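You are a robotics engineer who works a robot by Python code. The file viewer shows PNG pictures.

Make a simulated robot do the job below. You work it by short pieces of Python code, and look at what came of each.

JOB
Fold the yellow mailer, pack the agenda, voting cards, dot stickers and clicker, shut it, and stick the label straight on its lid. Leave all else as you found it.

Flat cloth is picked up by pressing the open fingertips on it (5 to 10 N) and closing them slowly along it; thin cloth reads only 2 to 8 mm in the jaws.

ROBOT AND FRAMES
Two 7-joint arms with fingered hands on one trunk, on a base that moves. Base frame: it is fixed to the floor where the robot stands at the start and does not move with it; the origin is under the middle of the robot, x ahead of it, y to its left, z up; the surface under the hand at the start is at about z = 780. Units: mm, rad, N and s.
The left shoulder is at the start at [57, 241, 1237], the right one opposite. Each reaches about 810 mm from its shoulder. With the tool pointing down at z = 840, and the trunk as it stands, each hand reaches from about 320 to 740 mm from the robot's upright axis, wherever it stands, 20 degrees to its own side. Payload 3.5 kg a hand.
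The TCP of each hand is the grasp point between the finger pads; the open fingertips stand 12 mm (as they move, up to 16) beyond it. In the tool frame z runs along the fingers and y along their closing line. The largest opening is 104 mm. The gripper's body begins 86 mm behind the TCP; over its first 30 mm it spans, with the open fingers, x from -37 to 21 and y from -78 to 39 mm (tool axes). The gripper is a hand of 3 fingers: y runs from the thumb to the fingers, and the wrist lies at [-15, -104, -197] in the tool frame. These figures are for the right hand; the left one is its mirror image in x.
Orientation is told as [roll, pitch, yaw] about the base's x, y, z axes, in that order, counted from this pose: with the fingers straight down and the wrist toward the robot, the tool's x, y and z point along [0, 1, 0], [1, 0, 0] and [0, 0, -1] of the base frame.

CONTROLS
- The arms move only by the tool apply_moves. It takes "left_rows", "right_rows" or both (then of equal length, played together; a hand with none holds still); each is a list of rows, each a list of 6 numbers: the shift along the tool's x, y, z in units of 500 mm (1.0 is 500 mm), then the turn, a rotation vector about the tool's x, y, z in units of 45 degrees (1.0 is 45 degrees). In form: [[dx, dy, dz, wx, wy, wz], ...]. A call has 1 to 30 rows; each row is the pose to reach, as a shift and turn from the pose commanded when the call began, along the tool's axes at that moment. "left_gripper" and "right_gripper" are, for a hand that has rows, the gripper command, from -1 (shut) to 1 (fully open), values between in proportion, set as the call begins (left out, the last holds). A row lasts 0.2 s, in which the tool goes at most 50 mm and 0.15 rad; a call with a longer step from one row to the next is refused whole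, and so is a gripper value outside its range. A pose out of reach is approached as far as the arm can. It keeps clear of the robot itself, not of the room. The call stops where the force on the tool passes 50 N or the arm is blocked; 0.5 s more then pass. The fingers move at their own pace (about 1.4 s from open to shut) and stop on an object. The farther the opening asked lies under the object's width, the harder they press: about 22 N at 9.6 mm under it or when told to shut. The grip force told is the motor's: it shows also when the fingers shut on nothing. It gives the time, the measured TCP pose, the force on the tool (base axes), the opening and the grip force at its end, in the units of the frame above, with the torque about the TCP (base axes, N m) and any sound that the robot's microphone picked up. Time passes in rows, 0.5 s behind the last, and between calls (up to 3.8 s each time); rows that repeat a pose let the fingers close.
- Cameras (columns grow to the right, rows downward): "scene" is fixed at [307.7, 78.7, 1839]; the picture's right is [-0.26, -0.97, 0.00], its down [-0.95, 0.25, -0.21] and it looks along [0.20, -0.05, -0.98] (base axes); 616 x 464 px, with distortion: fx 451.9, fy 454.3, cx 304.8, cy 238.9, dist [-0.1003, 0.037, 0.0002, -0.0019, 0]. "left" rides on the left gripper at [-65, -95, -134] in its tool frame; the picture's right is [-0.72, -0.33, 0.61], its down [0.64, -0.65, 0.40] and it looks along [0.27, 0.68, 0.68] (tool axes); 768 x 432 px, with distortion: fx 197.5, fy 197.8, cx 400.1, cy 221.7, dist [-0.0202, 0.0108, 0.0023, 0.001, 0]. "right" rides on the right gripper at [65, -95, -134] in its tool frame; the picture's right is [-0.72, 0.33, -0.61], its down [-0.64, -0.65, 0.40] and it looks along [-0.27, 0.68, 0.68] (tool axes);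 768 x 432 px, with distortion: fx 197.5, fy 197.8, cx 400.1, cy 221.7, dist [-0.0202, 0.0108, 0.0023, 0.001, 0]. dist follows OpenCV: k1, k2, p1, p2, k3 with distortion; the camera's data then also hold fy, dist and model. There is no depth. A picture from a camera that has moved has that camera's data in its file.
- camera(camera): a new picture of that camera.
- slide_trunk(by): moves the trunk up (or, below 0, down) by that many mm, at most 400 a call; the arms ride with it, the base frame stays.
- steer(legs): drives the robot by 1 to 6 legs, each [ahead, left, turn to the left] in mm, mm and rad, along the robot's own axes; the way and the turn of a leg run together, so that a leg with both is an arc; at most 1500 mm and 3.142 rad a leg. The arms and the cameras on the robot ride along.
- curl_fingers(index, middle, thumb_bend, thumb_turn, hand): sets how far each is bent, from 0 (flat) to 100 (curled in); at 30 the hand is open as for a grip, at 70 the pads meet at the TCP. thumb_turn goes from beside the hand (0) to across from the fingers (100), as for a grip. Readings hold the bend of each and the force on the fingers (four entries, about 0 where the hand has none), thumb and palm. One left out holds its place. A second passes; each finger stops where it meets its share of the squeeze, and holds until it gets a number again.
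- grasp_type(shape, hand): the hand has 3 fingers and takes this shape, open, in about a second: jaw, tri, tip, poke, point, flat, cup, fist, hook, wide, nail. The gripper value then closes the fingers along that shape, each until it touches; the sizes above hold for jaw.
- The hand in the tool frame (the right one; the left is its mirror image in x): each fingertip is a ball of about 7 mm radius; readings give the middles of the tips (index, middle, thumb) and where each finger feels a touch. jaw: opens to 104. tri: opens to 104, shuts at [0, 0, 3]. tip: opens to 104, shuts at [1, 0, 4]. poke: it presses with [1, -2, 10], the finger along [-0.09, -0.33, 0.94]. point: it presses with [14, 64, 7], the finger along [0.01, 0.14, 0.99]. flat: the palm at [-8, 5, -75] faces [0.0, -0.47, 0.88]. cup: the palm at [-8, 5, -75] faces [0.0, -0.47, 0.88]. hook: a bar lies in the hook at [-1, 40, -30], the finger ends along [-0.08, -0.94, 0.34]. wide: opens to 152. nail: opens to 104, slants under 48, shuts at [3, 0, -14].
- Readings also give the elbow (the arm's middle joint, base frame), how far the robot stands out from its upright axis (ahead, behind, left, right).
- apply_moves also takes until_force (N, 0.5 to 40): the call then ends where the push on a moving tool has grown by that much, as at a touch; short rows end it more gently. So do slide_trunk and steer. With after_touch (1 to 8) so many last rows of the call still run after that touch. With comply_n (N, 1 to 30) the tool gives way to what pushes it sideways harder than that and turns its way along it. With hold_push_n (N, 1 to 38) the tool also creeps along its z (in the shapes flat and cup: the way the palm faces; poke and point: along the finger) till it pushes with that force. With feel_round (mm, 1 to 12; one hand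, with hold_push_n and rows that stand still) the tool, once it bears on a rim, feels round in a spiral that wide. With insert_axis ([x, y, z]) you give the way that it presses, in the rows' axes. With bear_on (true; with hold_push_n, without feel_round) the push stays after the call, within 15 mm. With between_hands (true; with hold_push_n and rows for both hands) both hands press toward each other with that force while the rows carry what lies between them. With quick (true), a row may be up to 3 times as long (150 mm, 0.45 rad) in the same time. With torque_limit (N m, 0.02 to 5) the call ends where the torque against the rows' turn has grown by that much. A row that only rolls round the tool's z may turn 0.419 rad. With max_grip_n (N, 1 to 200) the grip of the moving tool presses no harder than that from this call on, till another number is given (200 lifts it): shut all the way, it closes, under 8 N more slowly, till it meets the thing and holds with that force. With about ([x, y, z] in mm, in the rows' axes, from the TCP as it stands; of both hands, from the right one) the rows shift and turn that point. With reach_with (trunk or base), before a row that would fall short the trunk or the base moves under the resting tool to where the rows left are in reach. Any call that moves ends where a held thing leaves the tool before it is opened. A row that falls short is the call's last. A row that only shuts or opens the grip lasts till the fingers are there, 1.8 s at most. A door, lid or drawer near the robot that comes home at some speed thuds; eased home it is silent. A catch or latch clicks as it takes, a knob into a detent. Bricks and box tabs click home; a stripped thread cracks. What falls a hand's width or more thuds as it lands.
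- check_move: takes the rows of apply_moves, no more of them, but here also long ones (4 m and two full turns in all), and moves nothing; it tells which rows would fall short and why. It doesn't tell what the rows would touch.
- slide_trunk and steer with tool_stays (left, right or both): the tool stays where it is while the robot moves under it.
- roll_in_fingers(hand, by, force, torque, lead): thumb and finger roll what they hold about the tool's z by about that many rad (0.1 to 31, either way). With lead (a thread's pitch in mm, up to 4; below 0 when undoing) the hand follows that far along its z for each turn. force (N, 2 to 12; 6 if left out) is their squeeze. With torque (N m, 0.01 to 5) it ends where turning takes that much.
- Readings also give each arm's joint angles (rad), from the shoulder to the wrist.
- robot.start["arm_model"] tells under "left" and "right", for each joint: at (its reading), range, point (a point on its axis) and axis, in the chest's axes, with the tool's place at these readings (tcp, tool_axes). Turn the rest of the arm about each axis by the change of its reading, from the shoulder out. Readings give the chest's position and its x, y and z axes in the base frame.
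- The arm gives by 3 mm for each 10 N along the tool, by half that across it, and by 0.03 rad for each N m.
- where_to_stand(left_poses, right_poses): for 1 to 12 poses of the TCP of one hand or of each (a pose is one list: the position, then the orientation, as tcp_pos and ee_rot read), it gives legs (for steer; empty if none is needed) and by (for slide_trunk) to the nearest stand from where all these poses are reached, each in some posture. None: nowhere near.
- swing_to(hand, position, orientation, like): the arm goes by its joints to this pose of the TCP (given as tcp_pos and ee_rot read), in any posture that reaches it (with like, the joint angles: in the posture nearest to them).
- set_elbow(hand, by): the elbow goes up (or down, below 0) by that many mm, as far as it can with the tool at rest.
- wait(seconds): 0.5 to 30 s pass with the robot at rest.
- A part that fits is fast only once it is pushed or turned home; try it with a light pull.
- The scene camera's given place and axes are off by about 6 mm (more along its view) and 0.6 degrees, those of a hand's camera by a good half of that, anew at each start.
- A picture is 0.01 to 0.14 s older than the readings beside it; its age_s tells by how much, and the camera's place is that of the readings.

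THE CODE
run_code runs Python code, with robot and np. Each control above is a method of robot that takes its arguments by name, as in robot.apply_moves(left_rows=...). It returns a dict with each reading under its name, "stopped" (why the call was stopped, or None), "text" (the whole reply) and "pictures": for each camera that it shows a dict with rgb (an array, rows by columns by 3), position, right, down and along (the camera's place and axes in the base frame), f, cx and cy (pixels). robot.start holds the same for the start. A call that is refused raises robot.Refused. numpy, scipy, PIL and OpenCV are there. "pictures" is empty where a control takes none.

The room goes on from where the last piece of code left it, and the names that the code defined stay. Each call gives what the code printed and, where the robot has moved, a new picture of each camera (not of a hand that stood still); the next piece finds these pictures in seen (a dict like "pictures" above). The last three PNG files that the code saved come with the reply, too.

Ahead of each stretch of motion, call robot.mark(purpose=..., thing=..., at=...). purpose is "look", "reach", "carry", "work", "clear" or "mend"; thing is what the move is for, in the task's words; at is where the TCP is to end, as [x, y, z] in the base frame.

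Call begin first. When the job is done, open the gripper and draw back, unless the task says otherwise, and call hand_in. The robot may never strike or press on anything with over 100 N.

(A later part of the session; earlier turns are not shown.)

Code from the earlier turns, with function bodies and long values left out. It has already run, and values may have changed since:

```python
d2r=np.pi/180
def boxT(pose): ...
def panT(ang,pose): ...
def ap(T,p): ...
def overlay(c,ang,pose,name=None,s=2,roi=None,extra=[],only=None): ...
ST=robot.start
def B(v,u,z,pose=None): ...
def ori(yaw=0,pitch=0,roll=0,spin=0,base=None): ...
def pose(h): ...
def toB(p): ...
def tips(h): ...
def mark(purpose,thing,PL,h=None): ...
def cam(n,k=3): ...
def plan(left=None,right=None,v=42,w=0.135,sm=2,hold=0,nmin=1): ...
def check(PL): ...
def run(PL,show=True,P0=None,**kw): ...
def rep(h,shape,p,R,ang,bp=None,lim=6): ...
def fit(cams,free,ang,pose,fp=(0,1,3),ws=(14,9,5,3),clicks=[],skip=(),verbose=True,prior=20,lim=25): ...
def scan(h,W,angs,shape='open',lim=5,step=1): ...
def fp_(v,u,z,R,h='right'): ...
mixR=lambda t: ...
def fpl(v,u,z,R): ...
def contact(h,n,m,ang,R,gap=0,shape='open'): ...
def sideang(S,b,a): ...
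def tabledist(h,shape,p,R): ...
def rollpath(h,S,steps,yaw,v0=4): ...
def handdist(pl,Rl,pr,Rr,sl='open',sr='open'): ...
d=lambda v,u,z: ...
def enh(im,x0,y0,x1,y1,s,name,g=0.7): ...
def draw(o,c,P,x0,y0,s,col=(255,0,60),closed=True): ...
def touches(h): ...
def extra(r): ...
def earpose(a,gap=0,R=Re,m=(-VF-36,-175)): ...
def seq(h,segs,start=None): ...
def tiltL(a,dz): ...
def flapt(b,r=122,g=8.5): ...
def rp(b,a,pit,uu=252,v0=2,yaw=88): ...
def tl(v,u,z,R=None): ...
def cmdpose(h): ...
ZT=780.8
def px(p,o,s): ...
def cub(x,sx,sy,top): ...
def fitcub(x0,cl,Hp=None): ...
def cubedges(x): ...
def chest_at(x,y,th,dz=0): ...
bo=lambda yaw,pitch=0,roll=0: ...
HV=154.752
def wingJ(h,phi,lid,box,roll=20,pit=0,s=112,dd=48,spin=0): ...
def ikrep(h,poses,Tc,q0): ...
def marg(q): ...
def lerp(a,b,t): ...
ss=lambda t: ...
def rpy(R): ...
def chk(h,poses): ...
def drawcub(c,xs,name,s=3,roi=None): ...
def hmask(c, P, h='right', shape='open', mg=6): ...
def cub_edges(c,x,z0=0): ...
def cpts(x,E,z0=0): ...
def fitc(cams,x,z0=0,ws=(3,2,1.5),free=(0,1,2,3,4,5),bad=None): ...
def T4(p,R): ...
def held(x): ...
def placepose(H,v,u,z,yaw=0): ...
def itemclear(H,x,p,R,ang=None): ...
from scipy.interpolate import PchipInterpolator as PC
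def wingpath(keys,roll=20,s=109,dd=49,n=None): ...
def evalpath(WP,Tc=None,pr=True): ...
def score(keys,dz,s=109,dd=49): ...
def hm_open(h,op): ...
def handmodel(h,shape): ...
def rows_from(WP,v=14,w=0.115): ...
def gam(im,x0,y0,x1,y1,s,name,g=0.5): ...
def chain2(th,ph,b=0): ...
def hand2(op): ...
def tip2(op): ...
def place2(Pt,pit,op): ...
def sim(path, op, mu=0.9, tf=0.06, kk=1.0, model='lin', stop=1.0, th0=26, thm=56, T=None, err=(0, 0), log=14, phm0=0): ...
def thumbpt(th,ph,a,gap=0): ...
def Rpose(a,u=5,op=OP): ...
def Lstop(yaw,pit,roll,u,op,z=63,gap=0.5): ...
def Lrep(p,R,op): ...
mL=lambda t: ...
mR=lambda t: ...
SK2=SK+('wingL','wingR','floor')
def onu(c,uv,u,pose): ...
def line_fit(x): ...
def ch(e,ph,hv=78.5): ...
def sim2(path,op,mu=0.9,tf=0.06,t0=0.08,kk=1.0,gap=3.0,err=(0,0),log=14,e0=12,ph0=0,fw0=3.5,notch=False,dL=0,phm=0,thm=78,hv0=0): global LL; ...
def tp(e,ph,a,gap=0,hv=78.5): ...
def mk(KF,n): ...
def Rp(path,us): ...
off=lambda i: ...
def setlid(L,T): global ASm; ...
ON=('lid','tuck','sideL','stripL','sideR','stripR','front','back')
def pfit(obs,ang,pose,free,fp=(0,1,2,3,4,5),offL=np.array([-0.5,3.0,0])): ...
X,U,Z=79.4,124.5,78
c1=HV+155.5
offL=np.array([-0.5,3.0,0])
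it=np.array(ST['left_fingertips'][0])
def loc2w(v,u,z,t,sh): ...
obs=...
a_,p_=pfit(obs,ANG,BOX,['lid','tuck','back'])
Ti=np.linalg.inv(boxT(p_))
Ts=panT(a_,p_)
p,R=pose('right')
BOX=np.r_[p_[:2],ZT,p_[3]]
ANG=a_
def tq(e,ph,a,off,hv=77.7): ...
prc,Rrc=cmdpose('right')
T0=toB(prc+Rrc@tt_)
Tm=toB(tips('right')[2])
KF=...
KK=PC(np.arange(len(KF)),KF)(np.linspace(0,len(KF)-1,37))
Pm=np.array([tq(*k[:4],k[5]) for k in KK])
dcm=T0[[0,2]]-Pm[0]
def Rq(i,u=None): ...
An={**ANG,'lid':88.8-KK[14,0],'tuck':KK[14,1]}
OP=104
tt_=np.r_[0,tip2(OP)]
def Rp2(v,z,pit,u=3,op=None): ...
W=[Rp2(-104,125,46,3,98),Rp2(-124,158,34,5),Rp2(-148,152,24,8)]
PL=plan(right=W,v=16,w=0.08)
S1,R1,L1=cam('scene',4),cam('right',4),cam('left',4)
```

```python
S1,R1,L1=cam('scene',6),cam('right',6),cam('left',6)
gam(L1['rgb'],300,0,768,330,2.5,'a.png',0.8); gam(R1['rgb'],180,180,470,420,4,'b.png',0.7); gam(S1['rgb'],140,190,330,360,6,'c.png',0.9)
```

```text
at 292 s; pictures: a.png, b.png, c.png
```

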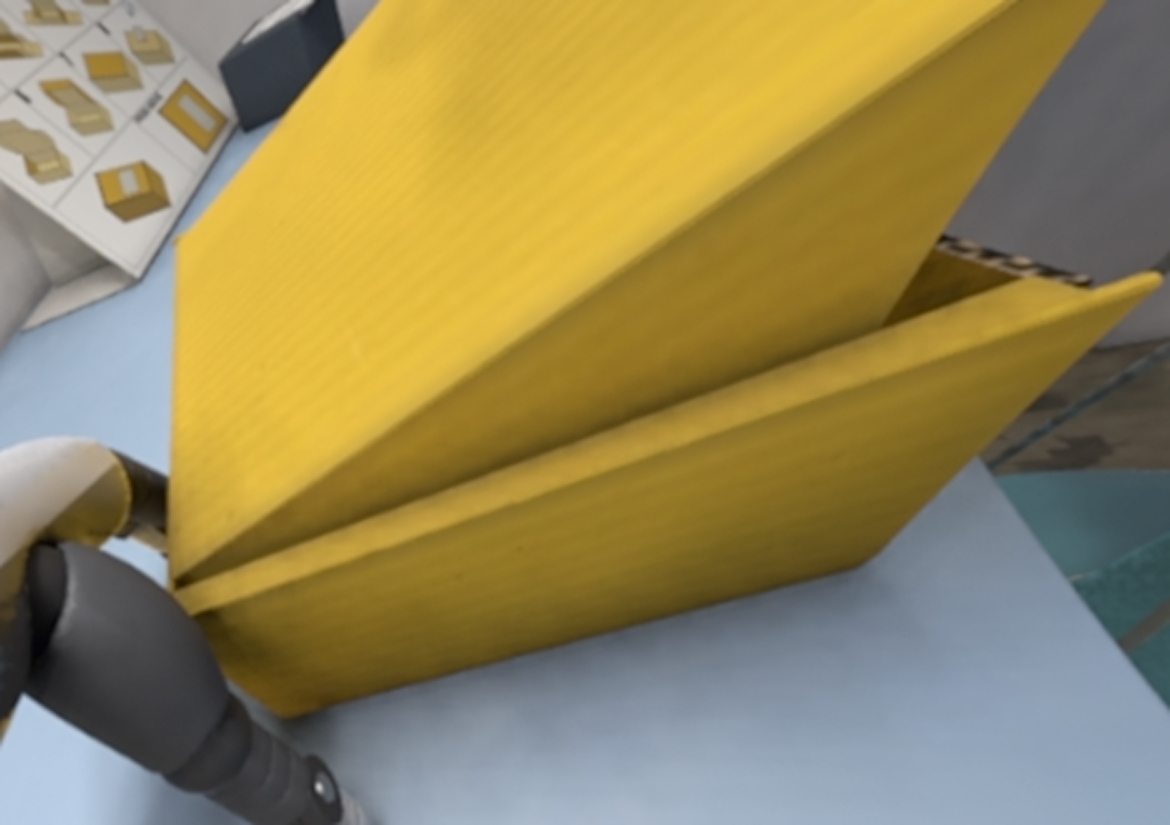

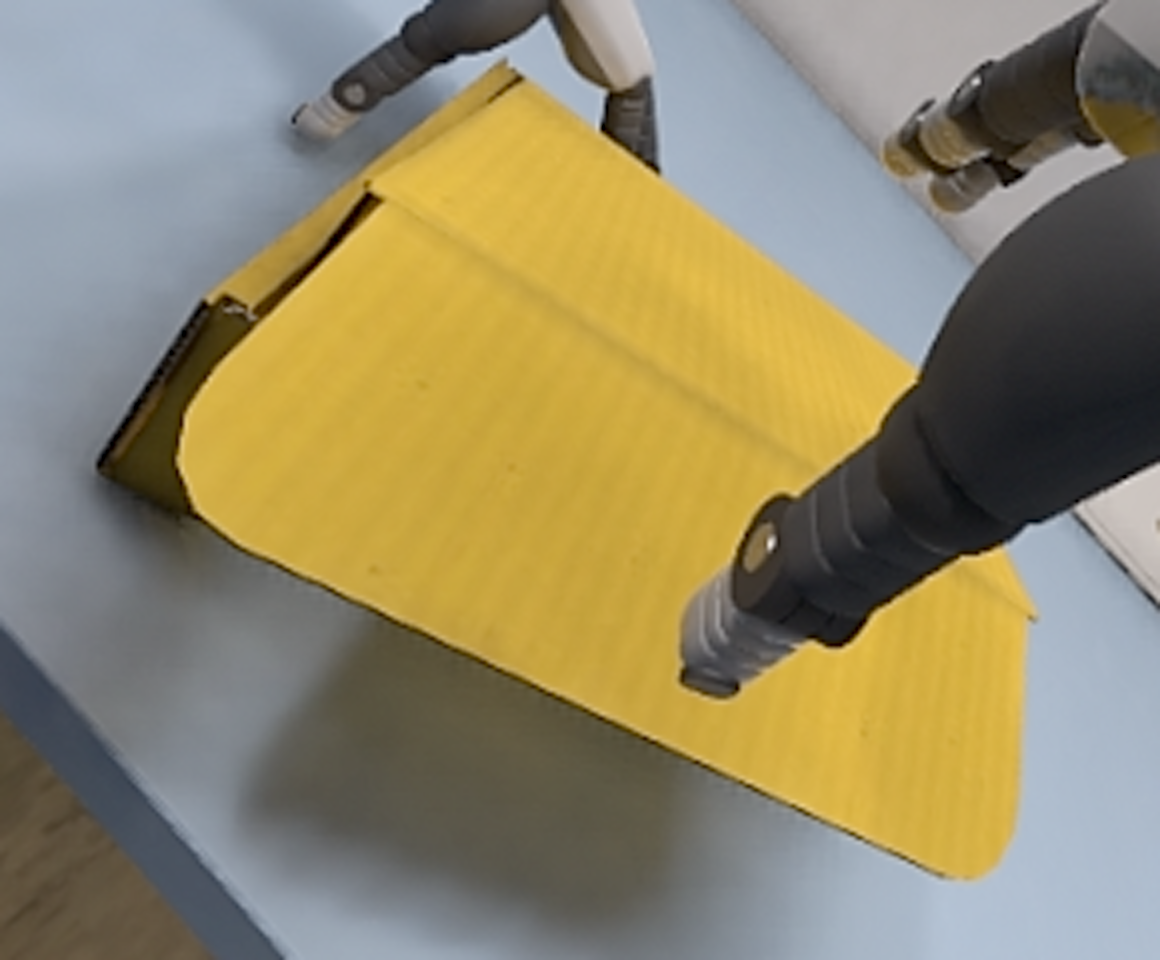

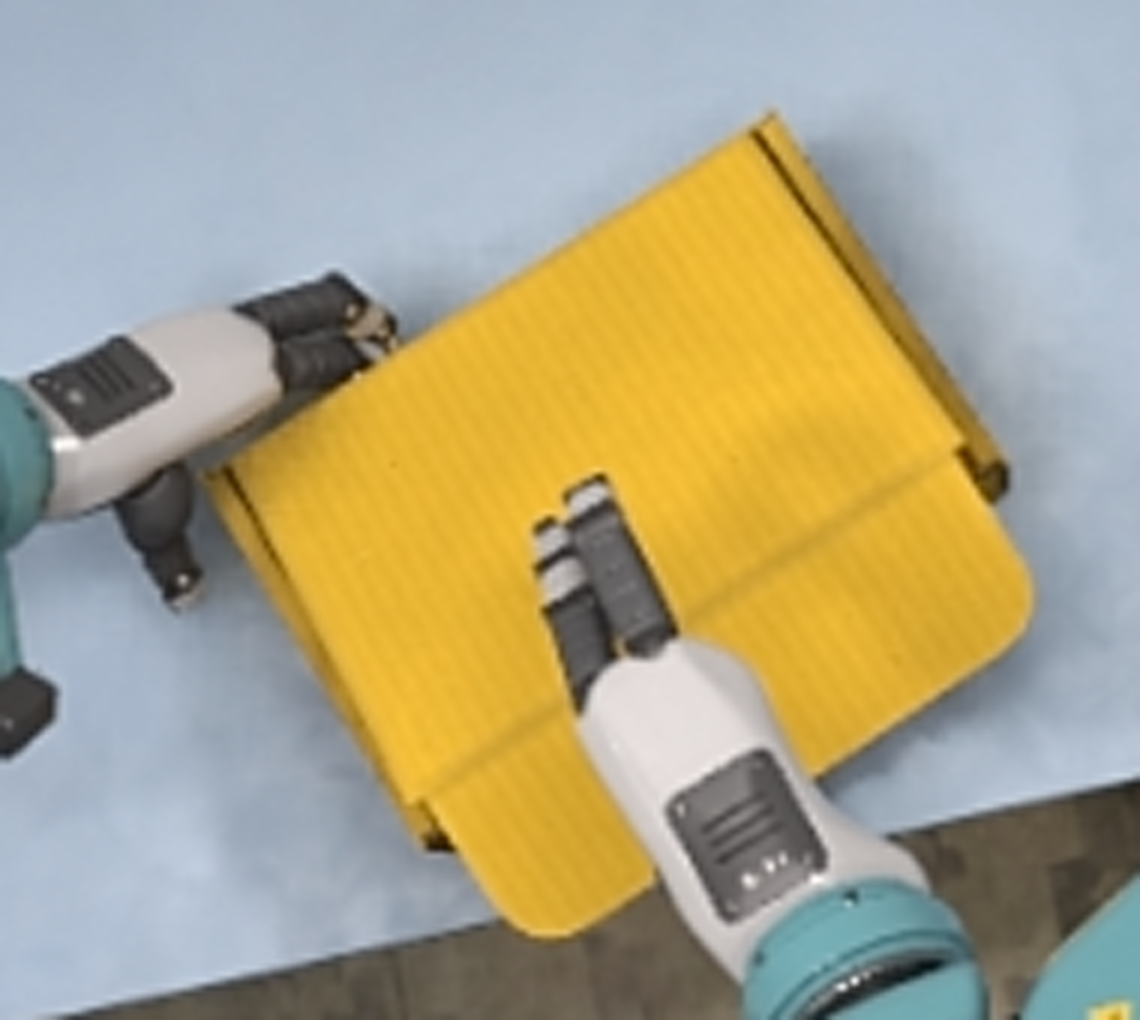

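```python
obs=[(S1,'floor',[-X,U,Z],(140+422/6,190+842/6)),(S1,'floor',[X,-U,Z],(140+772/6,190+113/6)),(S1,'floor',[-X,-U,Z],(140+1008/6,190+467/6)),(S1,'floor',[X,U,Z],(140+203/6,190+477/6)),
(S1,'lid',[c1,112,0],(140+408/6,190+805/6)),(S1,'lid',[c1,-112,0],(140+963/6,190+445/6)),
(L1,'floor',[-X,U,Z],(300+1162/2.5,275/2.5)),(L1,'floor',[-X,U,0.5],(300+865/2.5,566/2.5)),(L1,'floor',[X,-U,Z],(300+176/2.5,240/2.5)),(L1,'floor',[X,U,0.5],(300+283/2.5,718/2.5)),(L1,'lid',[HV,113,0],(300+177/2.5,584/2.5)),
(R1,'floor',[-X,U,Z],(180+205/4,180+300/4)),(R1,'floor',[-X,U,0.5],(180+98/4,180+468/4)),(R1,'floor',[X,U,Z],(180+505/4,180+60/4)),(R1,'tuck',[c1+1,107,0],(180+383/4,180+200/4)),(R1,'tuck',[c1+67,90,0],(180+235/4,180+548/4)),(R1,'tuck',[c1+67,-90,0],(180+948/4,180+878/4)),(R1,'lid',[c1,-112,0],(180+1037/4,180+617/4))]
a_,p_=pfit(obs,{**ANG,'lid':70,'tuck':35},BOX,['lid','tuck','back'])
Ti=np.linalg.inv(boxT(p_)); print(ap(Ti,tips('right')),ap(Ti,tips('left')-offL))
Ts=panT(a_,p_); print('hinge',ap(Ti,ap(Ts['lid'],[HV,0,1])),'crease',ap(Ti,ap(Ts['lid'],[c1,0,1])),'tip',ap(Ti,ap(Ts['tuck'],[c1+67,0,1])))
R2=cam('right',4); print(np.abs(R2['rgb'].astype(float)-R1['rgb']).mean())
overlay(R2,a_,p_,'b.png',3,(150,150,520,432),only=ON);
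```

```text
[482.405 191.292 780.041   0.318  -0.001   0.009] {'lid': 71.0, 'tuck': 40.5, 'back': 91.6} res [1.  1.1 1.  0.5 1.1 0.3 0.5 2.  1.6 2.4 1.8 1.5 2.4 0.7 1.9 4.9 0.3 2. ]
[[ -40.232   19.005  199.014]
 [ -38.933    2.308  199.452]
 [-146.429   19.065  151.486]] [[ 88.061  45.38   15.575]
 [103.134  50.12   11.017]
 [ 60.805 161.433  14.919]]
hinge [77.189 -0.    76.361] crease [-71.274  -0.    122.609] tip [-132.869   -0.      96.244]
1.6241409866898149
at 294 s; pictures: b.png
```

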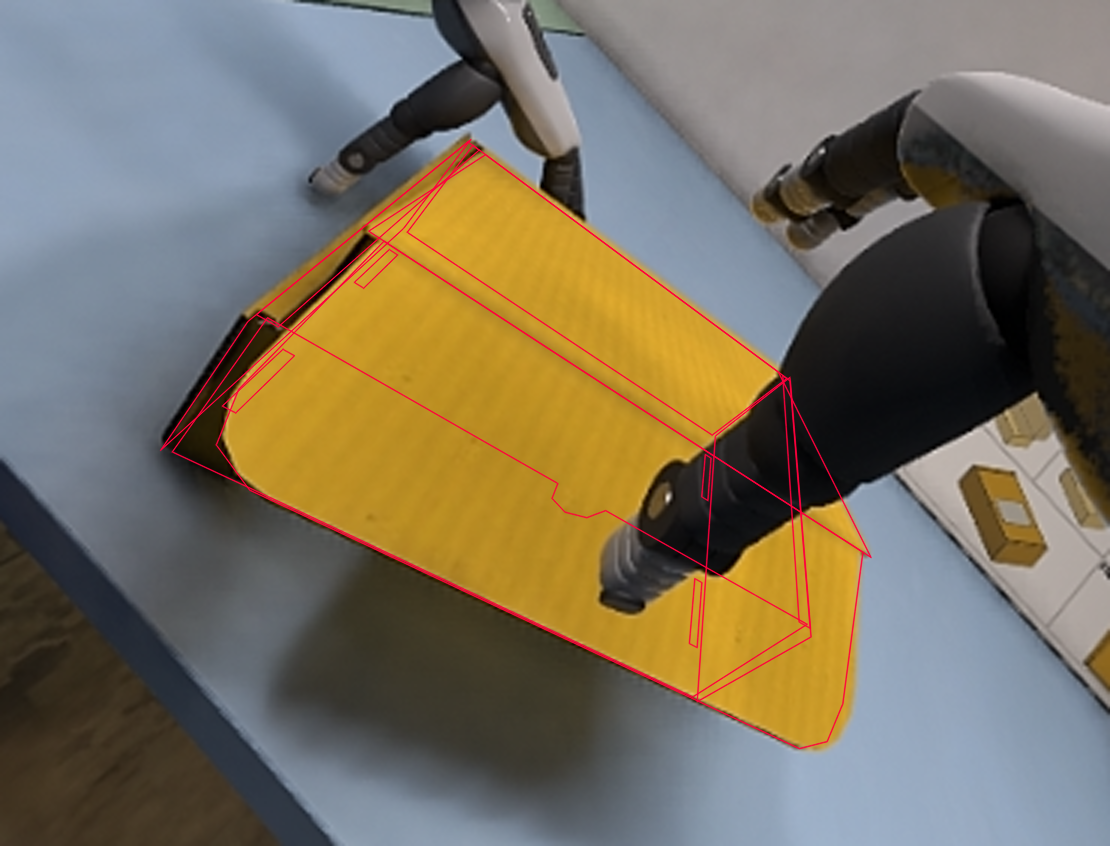

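```python
BOX=np.r_[p_[:2],ZT,p_[3]]; ANG=a_
pe_=np.array([(-146,100,29),(-145,88,29),(-138,87.5,29),(-125,88,29),(-110,89,29),(-95,90.5,29),(-84,92,30),(-75,92,30)],float)
pth=PC(np.arange(len(pe_)),pe_)(np.linspace(0,len(pe_)-1,22))
for kw in(dict(mu=0.55,tf=0.1),dict(mu=0.4,tf=0.13,kk=1.2),dict(mu=0.55,tf=0.1,kk=1.3,err=(-2,4))):
    print(kw); print('\n'.join(sim2(pth,104,log=7,e0=17.5,ph0=40,phm=80,thm=90,gap=1,**kw)))
pl,Rl=cmdpose('left'); li=toB(pl+Rl@it-offL); print(li)
RLn=ori(-68,0,-12); pln=B(88.5,44,58)+offL-RLn@it
print(rep('left',104,pln-offL,RLn,{**ANG,'lid':55},BOX,10))
for u in(30,38):
    print(u,[handdist(pln-offL,RLn,*Rp2(*a,u))[0] for a in pth[::4]])
```

```text
{'mu': 0.55, 'tf': 0.1}
 3 e 24 ph  40 b -0.1 bk 1.4 fr 3.6 tip(-44,120) F[0. 0.] 
 6 e 24 ph  40 b -0.1 bk 1.4 fr 3.6 tip(-44,120) F[0. 0.] 
 9 e 28 ph  49 b -0.2 bk 3.4 fr 3.6 tip(-35,123) F[ 2.8 -0.6] tT67 tT67
12 e 33 ph  67 b -0.3 bk 3.9 fr 3.6 tip(-20,124) F[ 3.1 -0.6] tT67 tT67
15 e 38 ph  81 b -0.5 bk 4.5 fr 3.6 tip(-5,126) F[ 3.3 -0.6] tT67 tT67
18 e 41 ph  90 b -1.9 bk 6.0 fr 3.6 tip(7,127) F[ 3.2 -0.6] tT67 tT67
21 e 43 ph  98 b -1.9 bk 6.0 fr 3.6 tip(16,127) F[ 3.2 -0.6] tT67 tT67
{'mu': 0.4, 'tf': 0.13, 'kk': 1.2}
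 3 e 23 ph  40 b -0.1 bk 1.5 fr 3.6 tip(-44,115) F[0. 0.] 
 6 e 23 ph  40 b -0.1 bk 1.5 fr 3.6 tip(-44,115) F[0. 0.] 
 9 e 27 ph  52 b -0.2 bk 3.8 fr 3.6 tip(-34,116) F[ 3.1 -0.5] tT67
12 e 32 ph  69 b -0.3 bk 4.5 fr 3.6 tip(-20,117) F[ 3.6 -0.6] tT67
15 e 36 ph  83 b -1.6 bk 6.0 fr 3.6 tip(-3,119) F[ 3.9 -0.6] tT67
18 e 39 ph  93 b -1.6 bk 6.0 fr 3.6 tip(7,120) F[ 3.9 -0.6] tT67
21 e 41 ph 100 b -1.6 bk 6.0 fr 3.6 tip(16,120) F[ 3.9 -0.6] tT67
{'mu': 0.55, 'tf': 0.1, 'kk': 1.3, 'err': (-2, 4)}
 3 e 27 ph  40 b -0.2 bk 2.0 fr 3.6 tip(-40,133) F[ 0.  -1.7] mL142
 6 e 28 ph  40 b -0.2 bk 2.0 fr 3.6 tip(-39,136) F[ 0.  -0.6] mL136
 9 e 29 ph  41 b -0.2 bk 2.8 fr 3.6 tip(-37,138) F[ 1.4 -0.4] tT67
12 e 35 ph  57 b -1.0 bk 5.2 fr 3.6 tip(-23,140) F[ 3.4 -1.1] mL116 tT67
15 e 40 ph  71 b -1.5 bk 6.0 fr 3.6 tip(-8,142) F[ 4.  -1.5] mL106 tT67 tT67
18 e 45 ph  80 b -1.6 bk 6.1 fr 3.6 tip(2,146) F[ 4.1 -1.3] tT67 tT67
21 e 47 ph  88 b -1.6 bk 6.1 fr 3.6 tip(11,146) F[ 4.1 -1.3] tT67 tT67
[88.772 46.487 14.083]
{'back/index': 1.8, 'lid/index': 4.3}
30 [119.5, 116.0, 102.7, 84.2, 67.3, 56.7]
38 [117.7, 114.1, 100.6, 81.7, 64.2, 53.2]
at 294 s; pictures: none, as the robot has not moved
```

```python
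UP=36
WR1=seq('right',[([Rp2(-150,118,28,32),Rp2(-148,88,29,UP),Rp2(-139,87.5,29,UP)],20,0.08,2),([Rp2(-125,88,29,UP),Rp2(-110,89,29,UP)],8,0.05,0)])
WL1=seq('left',[([(pl+d(4,0,8),Rl),(pln+d(4,0,-6),RLn),(pln,RLn)],16,0.08,1)])
WL1=WL1+[WL1[-1]]*(len(WR1)-len(WL1)); PL={'left':WL1,'right':WR1}; c_=check(PL); print(c_,[toB(p+R@tt_).round(0).tolist() for p,R in WR1],[toB(p+R@it-offL).round(0).tolist() for p,R in WL1[:6]])
if 'every row' in c_:
    mark('work','yellow mailer',PL,'right')
    r=run(PL)
    print([toB(t).round(1).tolist() for t in tips('right')],toB(tips('left')[0]-offL),ST.get('right_touch'),ST.get('left_touch'))
    S1,R1,L1=cam('scene',4),cam('right',4),cam('left',4)
    An={**ANG,'lid':65,'tuck':73}
    overlay(L1,An,BOX+[-0.5,3,0,0],'a.png',2,(300,0,768,380),only=ON); overlay(R1,An,BOX,'b.png',3,(100,100,520,432),only=ON);
```

```text
10 rows; right hand would fall short: row 2, 3, 4 (row 2: the arm would meet the robot's body; short by 18.0 mm and 0.035 rad; another posture of the arm reaches the last pose; with reach_with the robot looks for a place from which the rows are in reach) [[-146.0, 23.0, 142.0], [-149.0, 29.0, 125.0], [-149.0, 33.0, 107.0], [-146.0, 36.0, 90.0], [-139.0, 36.0, 88.0], [-135.0, 36.0, 88.0], [-128.0, 36.0, 88.0], [-120.0, 36.0, 88.0], [-113.0, 36.0, 89.0], [-110.0, 36.0, 89.0]] [[92.0, 46.0, 23.0], [93.0, 45.0, 37.0], [92.0, 44.0, 52.0], [88.0, 44.0, 58.0], [88.0, 44.0, 58.0], [88.0, 44.0, 58.0]]
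at 296 s; pictures: scene
```

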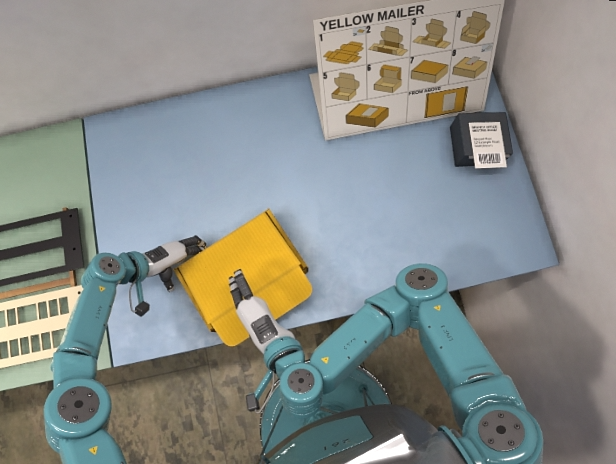

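```python
def Rp3(v,z,pit,u,yaw=0):
    R=ori(yaw,pit); return B(v,u,z)-R@tt_,R
for pit,yaw in((21,0),(21,10),(25,12),(18,0)):
    WR1=seq('right',[([Rp3(-149,118,pit,30,yaw*0.7),Rp3(-148,88,pit,UP,yaw),Rp3(-139,87.5,pit,UP,yaw)],20,0.08,2),([Rp3(-125,88,pit+2,UP,yaw),Rp3(-110,89,min(29,pit+5),UP,yaw*0.7)],8,0.05,0)])
    print(pit,yaw,check({'right':WR1})[:140])
```

```text
21 0 10 rows; every row is in reach
21 10 11 rows; every row is in reach
25 12 11 rows; every row is in reach
18 0 10 rows; every row is in reach
at 299 s; pictures: scene
```

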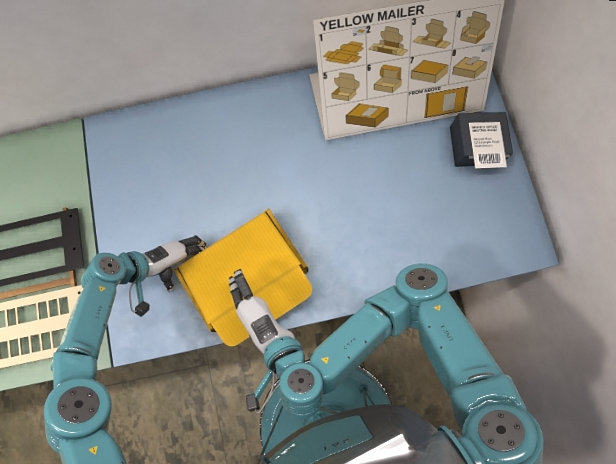

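```python
R3=cam('right',4); S3=cam('scene',4); L3=cam('left',4)
overlay(R3,ANG,BOX,'b.png',3,(150,150,520,432),only=ON); overlay(L3,ANG,BOX+[-0.5,3,0,0],'a.png',2,(300,0,768,380),only=ON)
a3,p3=fit([L3],['lid'],ANG,np.r_[BOX+[-0.5,3,0,0],0,0],fp=(0,1,3),skip=SK2+('tuck',),ws=(9,5,3))
a3,p3=fit([L1],['lid'],ANG,np.r_[BOX+[-0.5,3,0,0],0,0],fp=(0,1,3),skip=SK2+('tuck',),ws=(9,5,3))
```

```text
n [101] med 0.06 pose [482.647 195.091 780.8     0.316   0.      0.   ] {'lid': (71.0, 0.2)}
n [102] med 0.07 pose [482.659 195.09  780.8     0.316   0.      0.   ] {'lid': (71.0, 0.2)}
at 302 s; pictures: b.png, a.png
```

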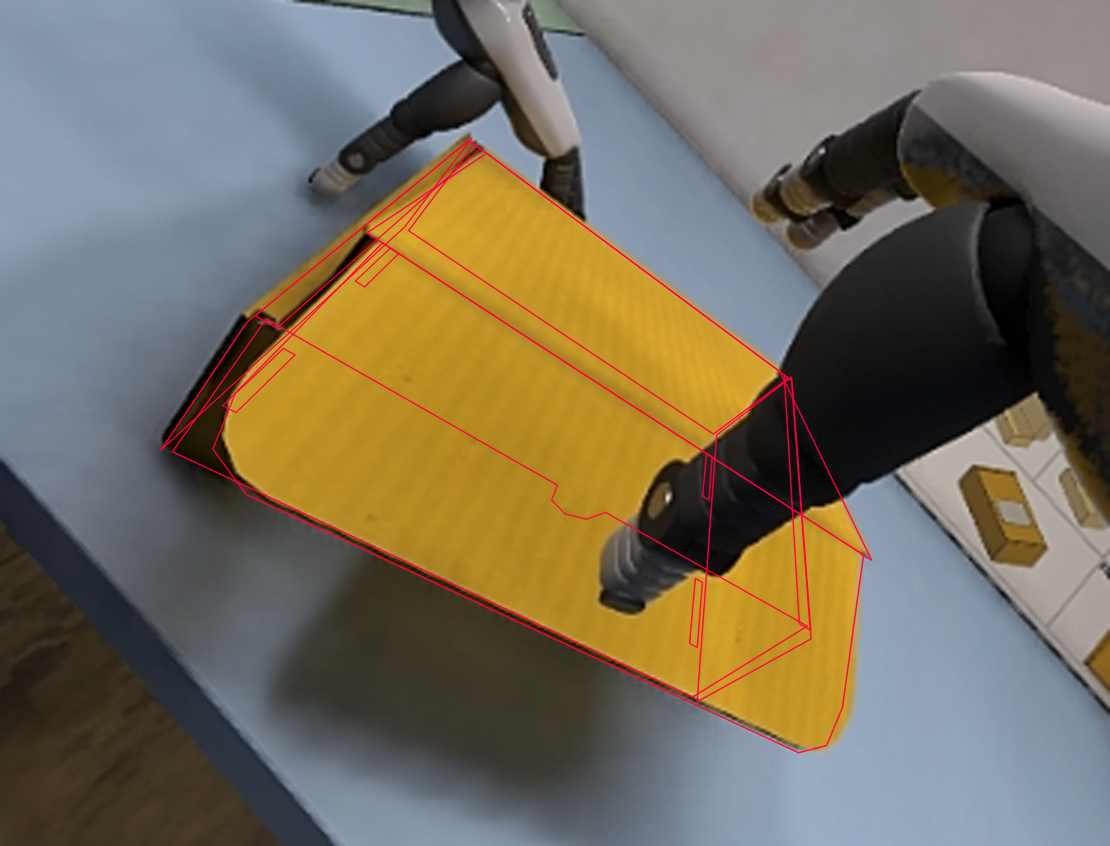

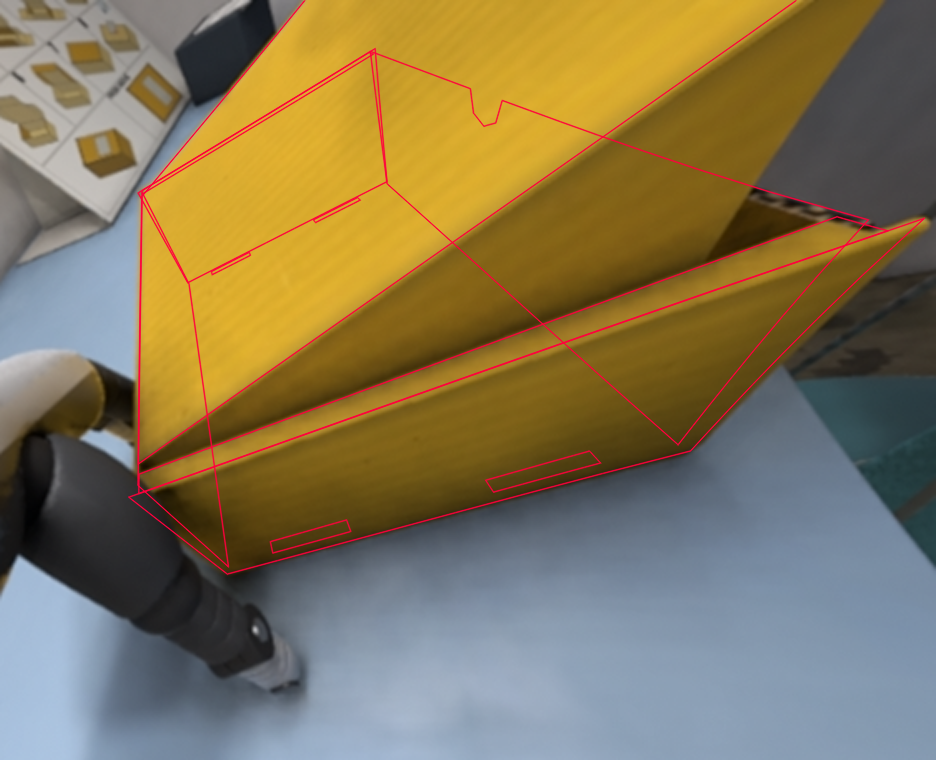

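```python
pit,yaw=21.5,4
WR1=seq('right',[([Rp3(-149,118,pit,30,yaw*0.7),Rp3(-149,87,pit,UP,yaw),Rp3(-141,86.5,pit,UP,yaw)],20,0.08,2),([Rp3(-125,87.5,pit+2.5,UP,yaw),Rp3(-110,89,27.5,UP,yaw*0.6)],8,0.05,0)])
WL1=seq('left',[([(pl+d(4,0,8),Rl),(pln+d(4,0,-6),RLn),(pln,RLn)],16,0.08,1)])
WL1=WL1+[WL1[-1]]*(len(WR1)-len(WL1)); PL={'left':WL1,'right':WR1}; c_=check(PL); print(c_,[toB(p+R@tt_).round(0).tolist() for p,R in WR1])
if 'every row' in c_:
    mark('work','yellow mailer',PL,'right')
    r=run(PL)
    print([toB(t).round(1).tolist() for t in tips('right')],toB(tips('left')[0]-offL),ST.get('right_touch'),ST.get('left_touch'))
    S1,R1,L1=cam('scene',4),cam('right',4),cam('left',4)
    An={**ANG,'lid':64,'tuck':75}
    overlay(L1,An,BOX+[-0.5,3,0,0],'a.png',2,(300,0,768,380),only=ON); overlay(R1,An,BOX,'b.png',3,(100,100,520,432),only=ON);
```

```text
10 rows; every row is in reach [[-146.0, 22.0, 142.0], [-148.0, 27.0, 126.0], [-149.0, 32.0, 108.0], [-148.0, 35.0, 90.0], [-141.0, 36.0, 86.0], [-136.0, 36.0, 87.0], [-129.0, 36.0, 87.0], [-121.0, 36.0, 88.0], [-113.0, 36.0, 89.0], [-110.0, 36.0, 89.0]]
t 306.3 stopped: None {}
  l box [ 73.  103.9  61.1] rot [-0.21  0.   -0.86] F [5.6, 1.2, -0.1] T [-0.01, 0.02, 0.22] open 96.3 grip 0.1 ff [4.3, 0.0, 0.1, 0.0, 0.1, 0.0] q [ 1.66  0.36 -2.28  1.05 -0.32  0.59  2.09]
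  r box [-59.8  38.2 119.1] rot [-0.   -0.47  0.36] F [-4.6, -1.2, -0.3] T [-0.02, 0.07, -0.03] open 96.9 grip 0.1 ff [0.0, 0.0, 0.0, 0.0, 4.7, 0.1] q [ 0.87  0.3  -1.51  2.06 -0.33 -1.58  1.37]
[[-8.2, 46.1, 142.0], [-5.3, 29.6, 142.6], [-112.4, 36.4, 90.5]] [89.356 43.283 59.448] [None, None, [1.4, -51.0, -14.1]] [[-11.9, 52.1, -12.3], None, None]
at 308 s; pictures: scene, right, left, a.png, b.png
```

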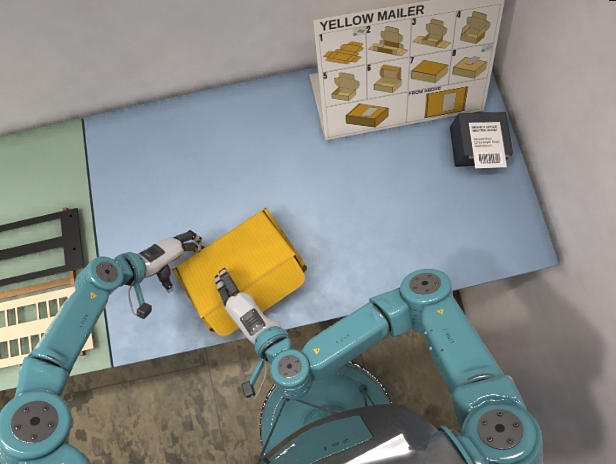

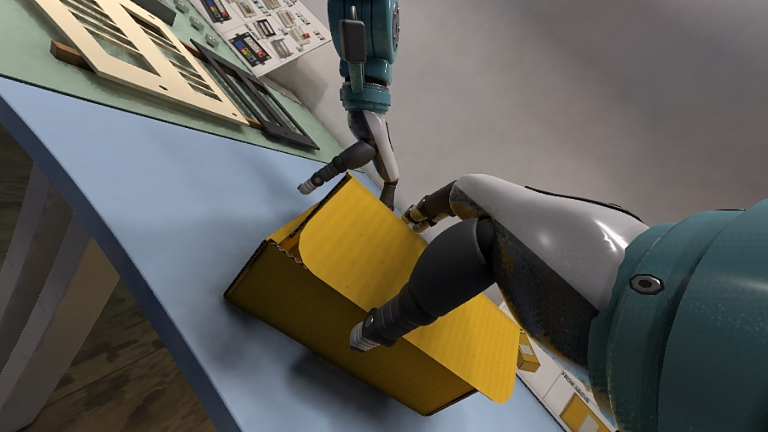

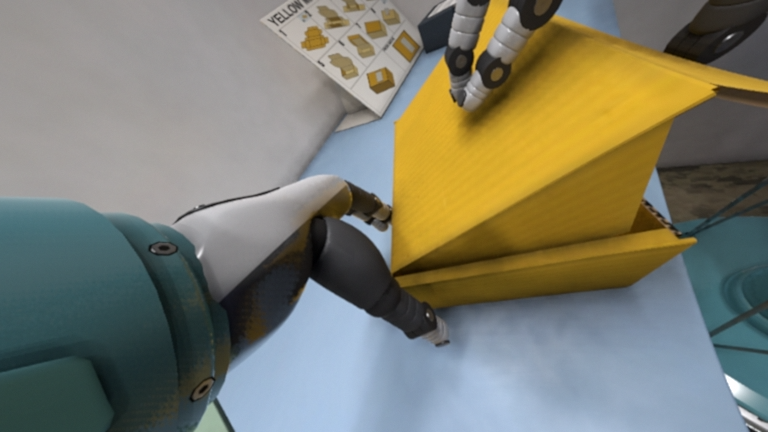

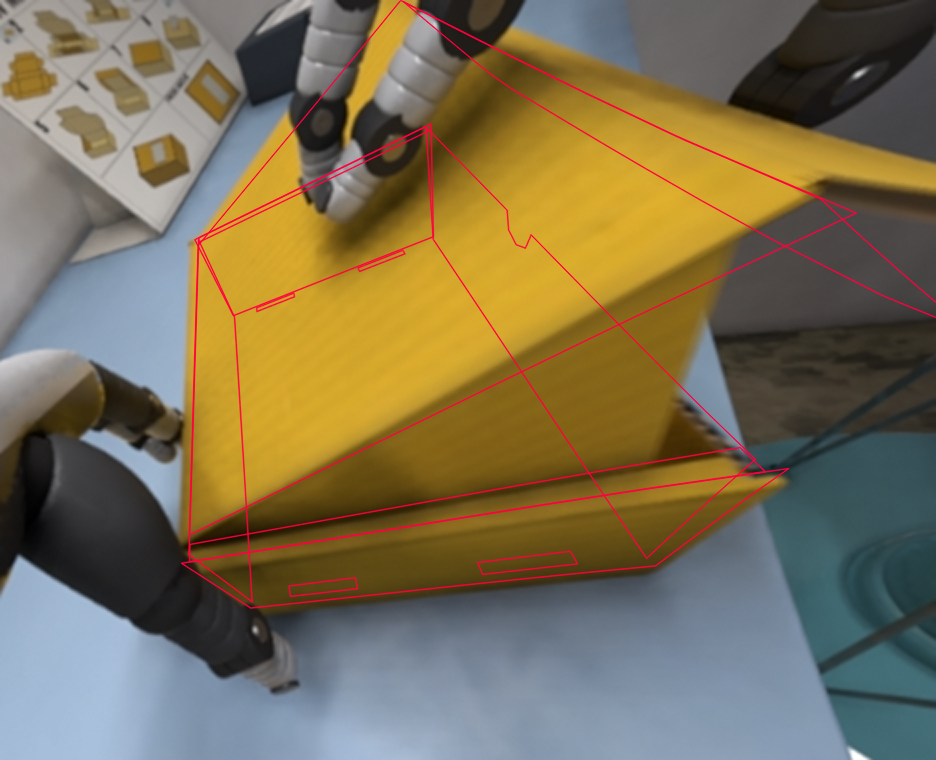

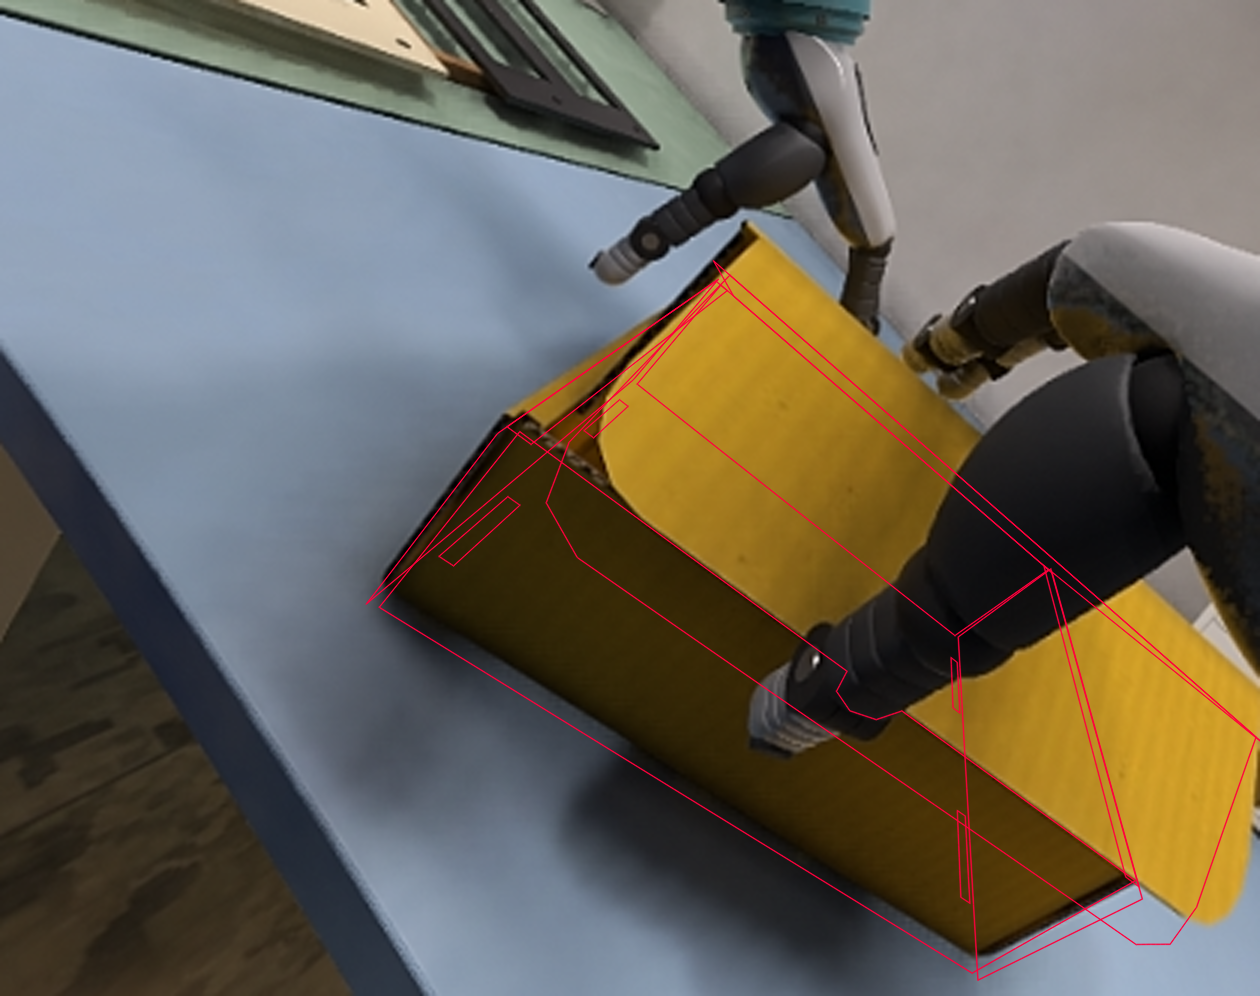

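```python
Lo=lambda x,y:(300+x/2,y/2); Ro=lambda x,y:(100+x/3,100+y/3)
obs=[(L1,'floor',[-X,U,Z],Lo(790,482)),(L1,'floor',[-X,U,0.5],Lo(655,574)),(L1,'floor',[X,-U,Z],Lo(190,243)),(L1,'floor',[X,U,0.5],Lo(272,616)),(L1,'lid',[c1,112,0],Lo(825,183)),(L1,'lid',[HV,113,0],Lo(183,548)),
(R1,'floor',[-X,U,Z],Ro(503,415)),(R1,'floor',[-X,U,0.5],Ro(372,590)),(R1,'floor',[-X,-U,0.5],Ro(982,955)),(R1,'floor',[-X,-U,Z],Ro(1135,882)),(R1,'tuck',[c1+1,107,0],Ro(757,237)),(R1,'tuck',[c1+67,90,0],Ro(640,515)),(R1,'tuck',[c1+67,-90,0],Ro(1192,920))]
a_,p_=pfit(obs,{**ANG,'lid':60,'tuck':72},BOX,['lid','tuck','back'])
Ti=np.linalg.inv(boxT(p_)); print(ap(Ti,tips('right')),ap(Ti,tips('left')-offL))
Ts=panT(a_,p_); print('hinge',ap(Ti,ap(Ts['lid'],[HV,0,1])),'crease',ap(Ti,ap(Ts['lid'],[c1,0,1])),'tip',ap(Ti,ap(Ts['tuck'],[c1+67,0,1])))
p,R=pose('right'); print('touch',ap(Ti,p+R@ST['right_touch'][2]),ST['right_fingertips'],ST['right_bend'],'tip in tool',R.T@(ap(Ts['tuck'],[c1+67,36,0])-p))
overlay(R1,a_,p_,'b.png',4,(200,150,530,432),only=ON+('wingL',));
```

```text
[484.173 194.47  780.646   0.332   0.002   0.01 ] {'lid': 61.7, 'tuck': 66.2, 'back': 90.9} res [ 2.5  0.3  0.3 11.2  0.7  0.6  0.7  3.2  2.7  2.9  1.3  4.9  0.2]
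[[ -11.728   44.056  141.917]
 [  -9.035   27.534  142.579]
 [-115.525   35.775   89.419]] [[ 86.628  39.725  60.414]
 [101.189  45.971  56.011]
 [ 47.92  152.478  60.054]]
hinge [78.159 -0.    76.382] crease [-59.88   -0.    147.974] tip [-112.075    0.     105.965]
touch [-114.899   36.586  107.364] [[5.5, 56.6, 3.2], [-11.1, 58.8, 3.7], [0.7, -59.9, 1.5]] [31.0, 30.0, 34.0, 97.0] tip in tool [  0.749 -49.359 -12.538]
at 308 s; pictures: b.png
```

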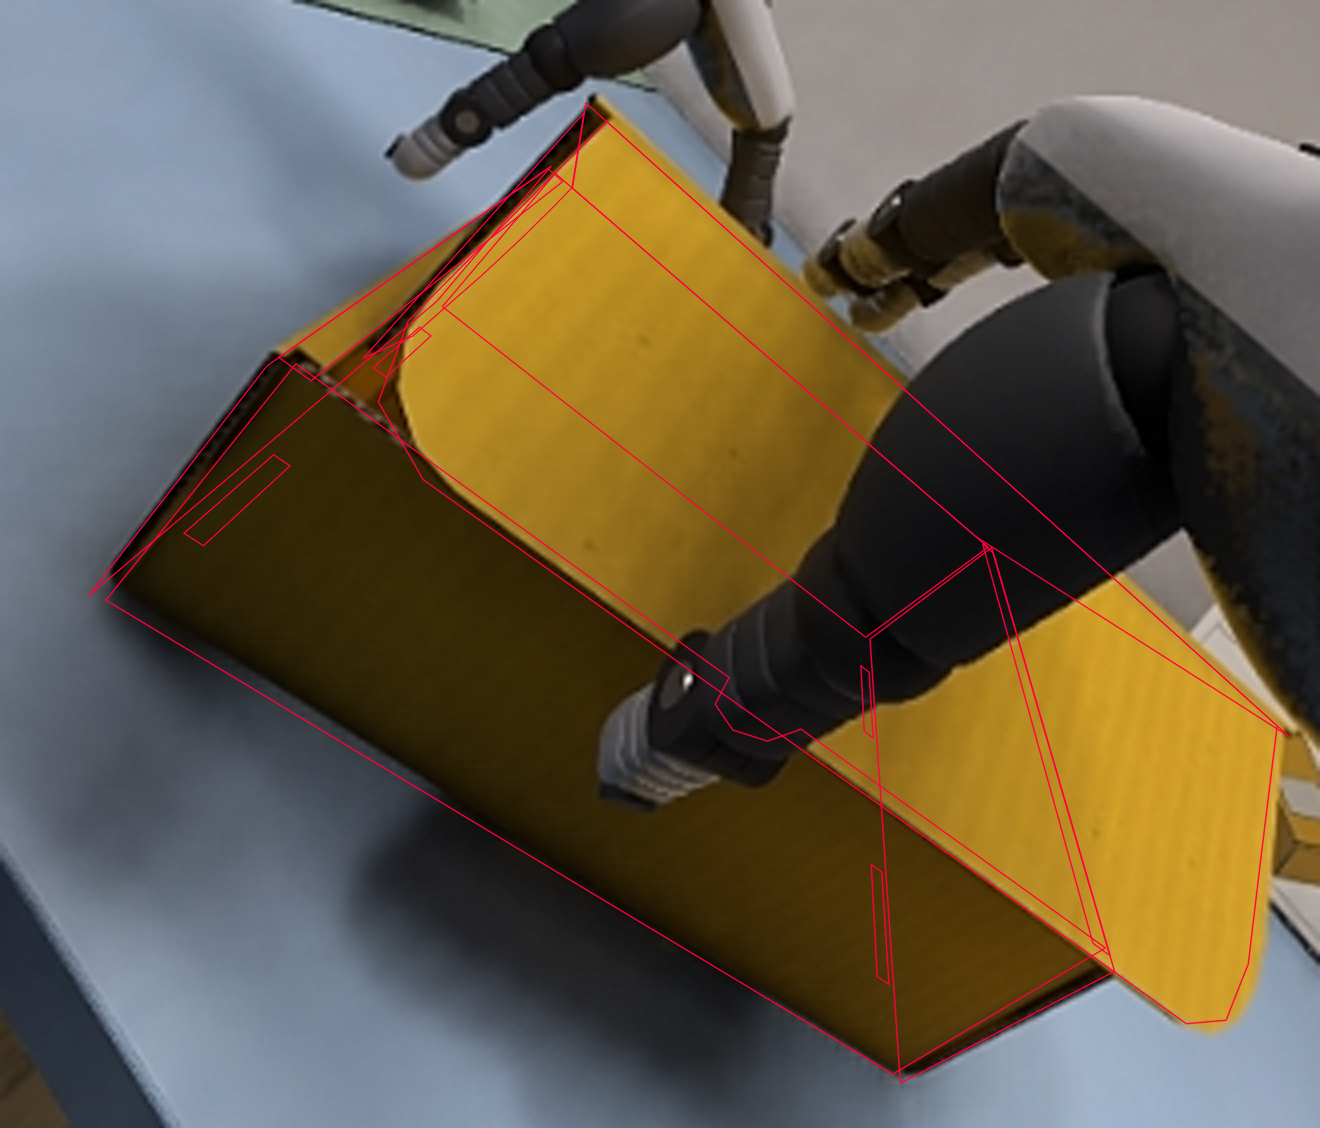

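```python
BOX=np.r_[p_[:2],ZT,p_[3]]; ANG=a_
G_=np.array([0.7,-50,-13.]); prc,Rrc=cmdpose('right'); pm,Rm=pose('right')
Gm=toB(pm+Rm@G_); Gc=toB(prc+Rrc@G_); dG=Gc-Gm; print(Gm,Gc)
def RG(v,z,pit,load=1.,u=None):
    R=ori(1,pit); return B(v+dG[0]*load,Gc[1] if u is None else u,z+dG[2]*load)-R@G_,R
Cc=np.array([-44.,173.]); arc=lambda dep,r:Cc+r*np.array([-np.cos(dep*d2r),-np.sin(dep*d2r)])
Wa=seq('right',[([RG(-97,108,27.5),RG(-80,109.5,28),RG(-62.5,109,29)],9,0.05,0)])
Wb=seq('right',[([RG(*arc(62,67.5),28.5,0.8),RG(*arc(48,68),28,0.5),RG(*arc(35,72),28,0.2),RG(*arc(22,92),29,0)],16,0.05,1)],Wa[-1])
PL={'right':Wa+Wb}; c_=check(PL); print(c_,[toB(p+R@G_).round(0).tolist() for p,R in PL['right']],min(handdist(*pose('left'),p,R)[0] for p,R in Wa))
if 'every row' in c_:
    mark('work','yellow mailer',PL,'right')
    r=run(PL)
    print([toB(t).round(1).tolist() for t in tips('right')],toB(tips('left')[0]-offL),ST.get('right_touch'),ST.get('left_touch'))
    S1,R1,L1=cam('scene',4),cam('right',4),cam('left',4)
    An={**ANG,'lid':51,'tuck':60}
    overlay(L1,An,BOX+[-0.5,3,0,0],'a.png',2,(300,0,768,380),only=ON); overlay(R1,An,BOX,'b.png',3,(100,100,520,432),only=ON);
```

```text
[-112.374   35.7    107.943] [-111.386   35.831  106.904]
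15 rows; every row is in reach [[-108.0, 36.0, 107.0], [-101.0, 36.0, 107.0], [-94.0, 36.0, 107.0], [-86.0, 36.0, 108.0], [-78.0, 36.0, 108.0], [-70.0, 36.0, 108.0], [-64.0, 36.0, 108.0], [-62.0, 36.0, 108.0], [-68.0, 36.0, 110.0], [-78.0, 36.0, 115.0], [-90.0, 36.0, 123.0], [-102.0, 36.0, 130.0], [-115.0, 36.0, 135.0], [-125.0, 36.0, 137.0], [-129.0, 36.0, 139.0]] 38.1
t 313.2 stopped: None {}
  l box [69.3 99.6 59.8] rot [-0.21  0.   -0.87] F [1.3, 0.2, 0.8] T [-0.06, 0.0, 0.01] open 96.3 grip 0.0 ff [0.5, 0.1, 0.0, 0.0, 0.0, 0.0] q [ 1.66  0.36 -2.28  1.06 -0.33  0.6   2.09]
  r box [-78.6  36.7 150.8] rot [ 0.   -0.51  0.35] F [0.9, -0.1, 0.1] T [-0.01, -0.02, -0.01] open 103.0 grip 0.1 ff [0.0, 0.0, 0.1, 0.0, 0.0, 0.1] q [ 0.9   0.29 -1.52  2.17 -0.35 -1.7   1.35]
[[-27.7, 43.1, 175.6], [-25.3, 26.5, 176.3], [-128.9, 36.3, 120.3]] [80.891 46.067 55.947] [None, None, [1.4, -51.0, -14.1]] [[-11.9, 48.6, 6.0], None, None]
at 315 s; pictures: scene, right, a.png, b.png
```

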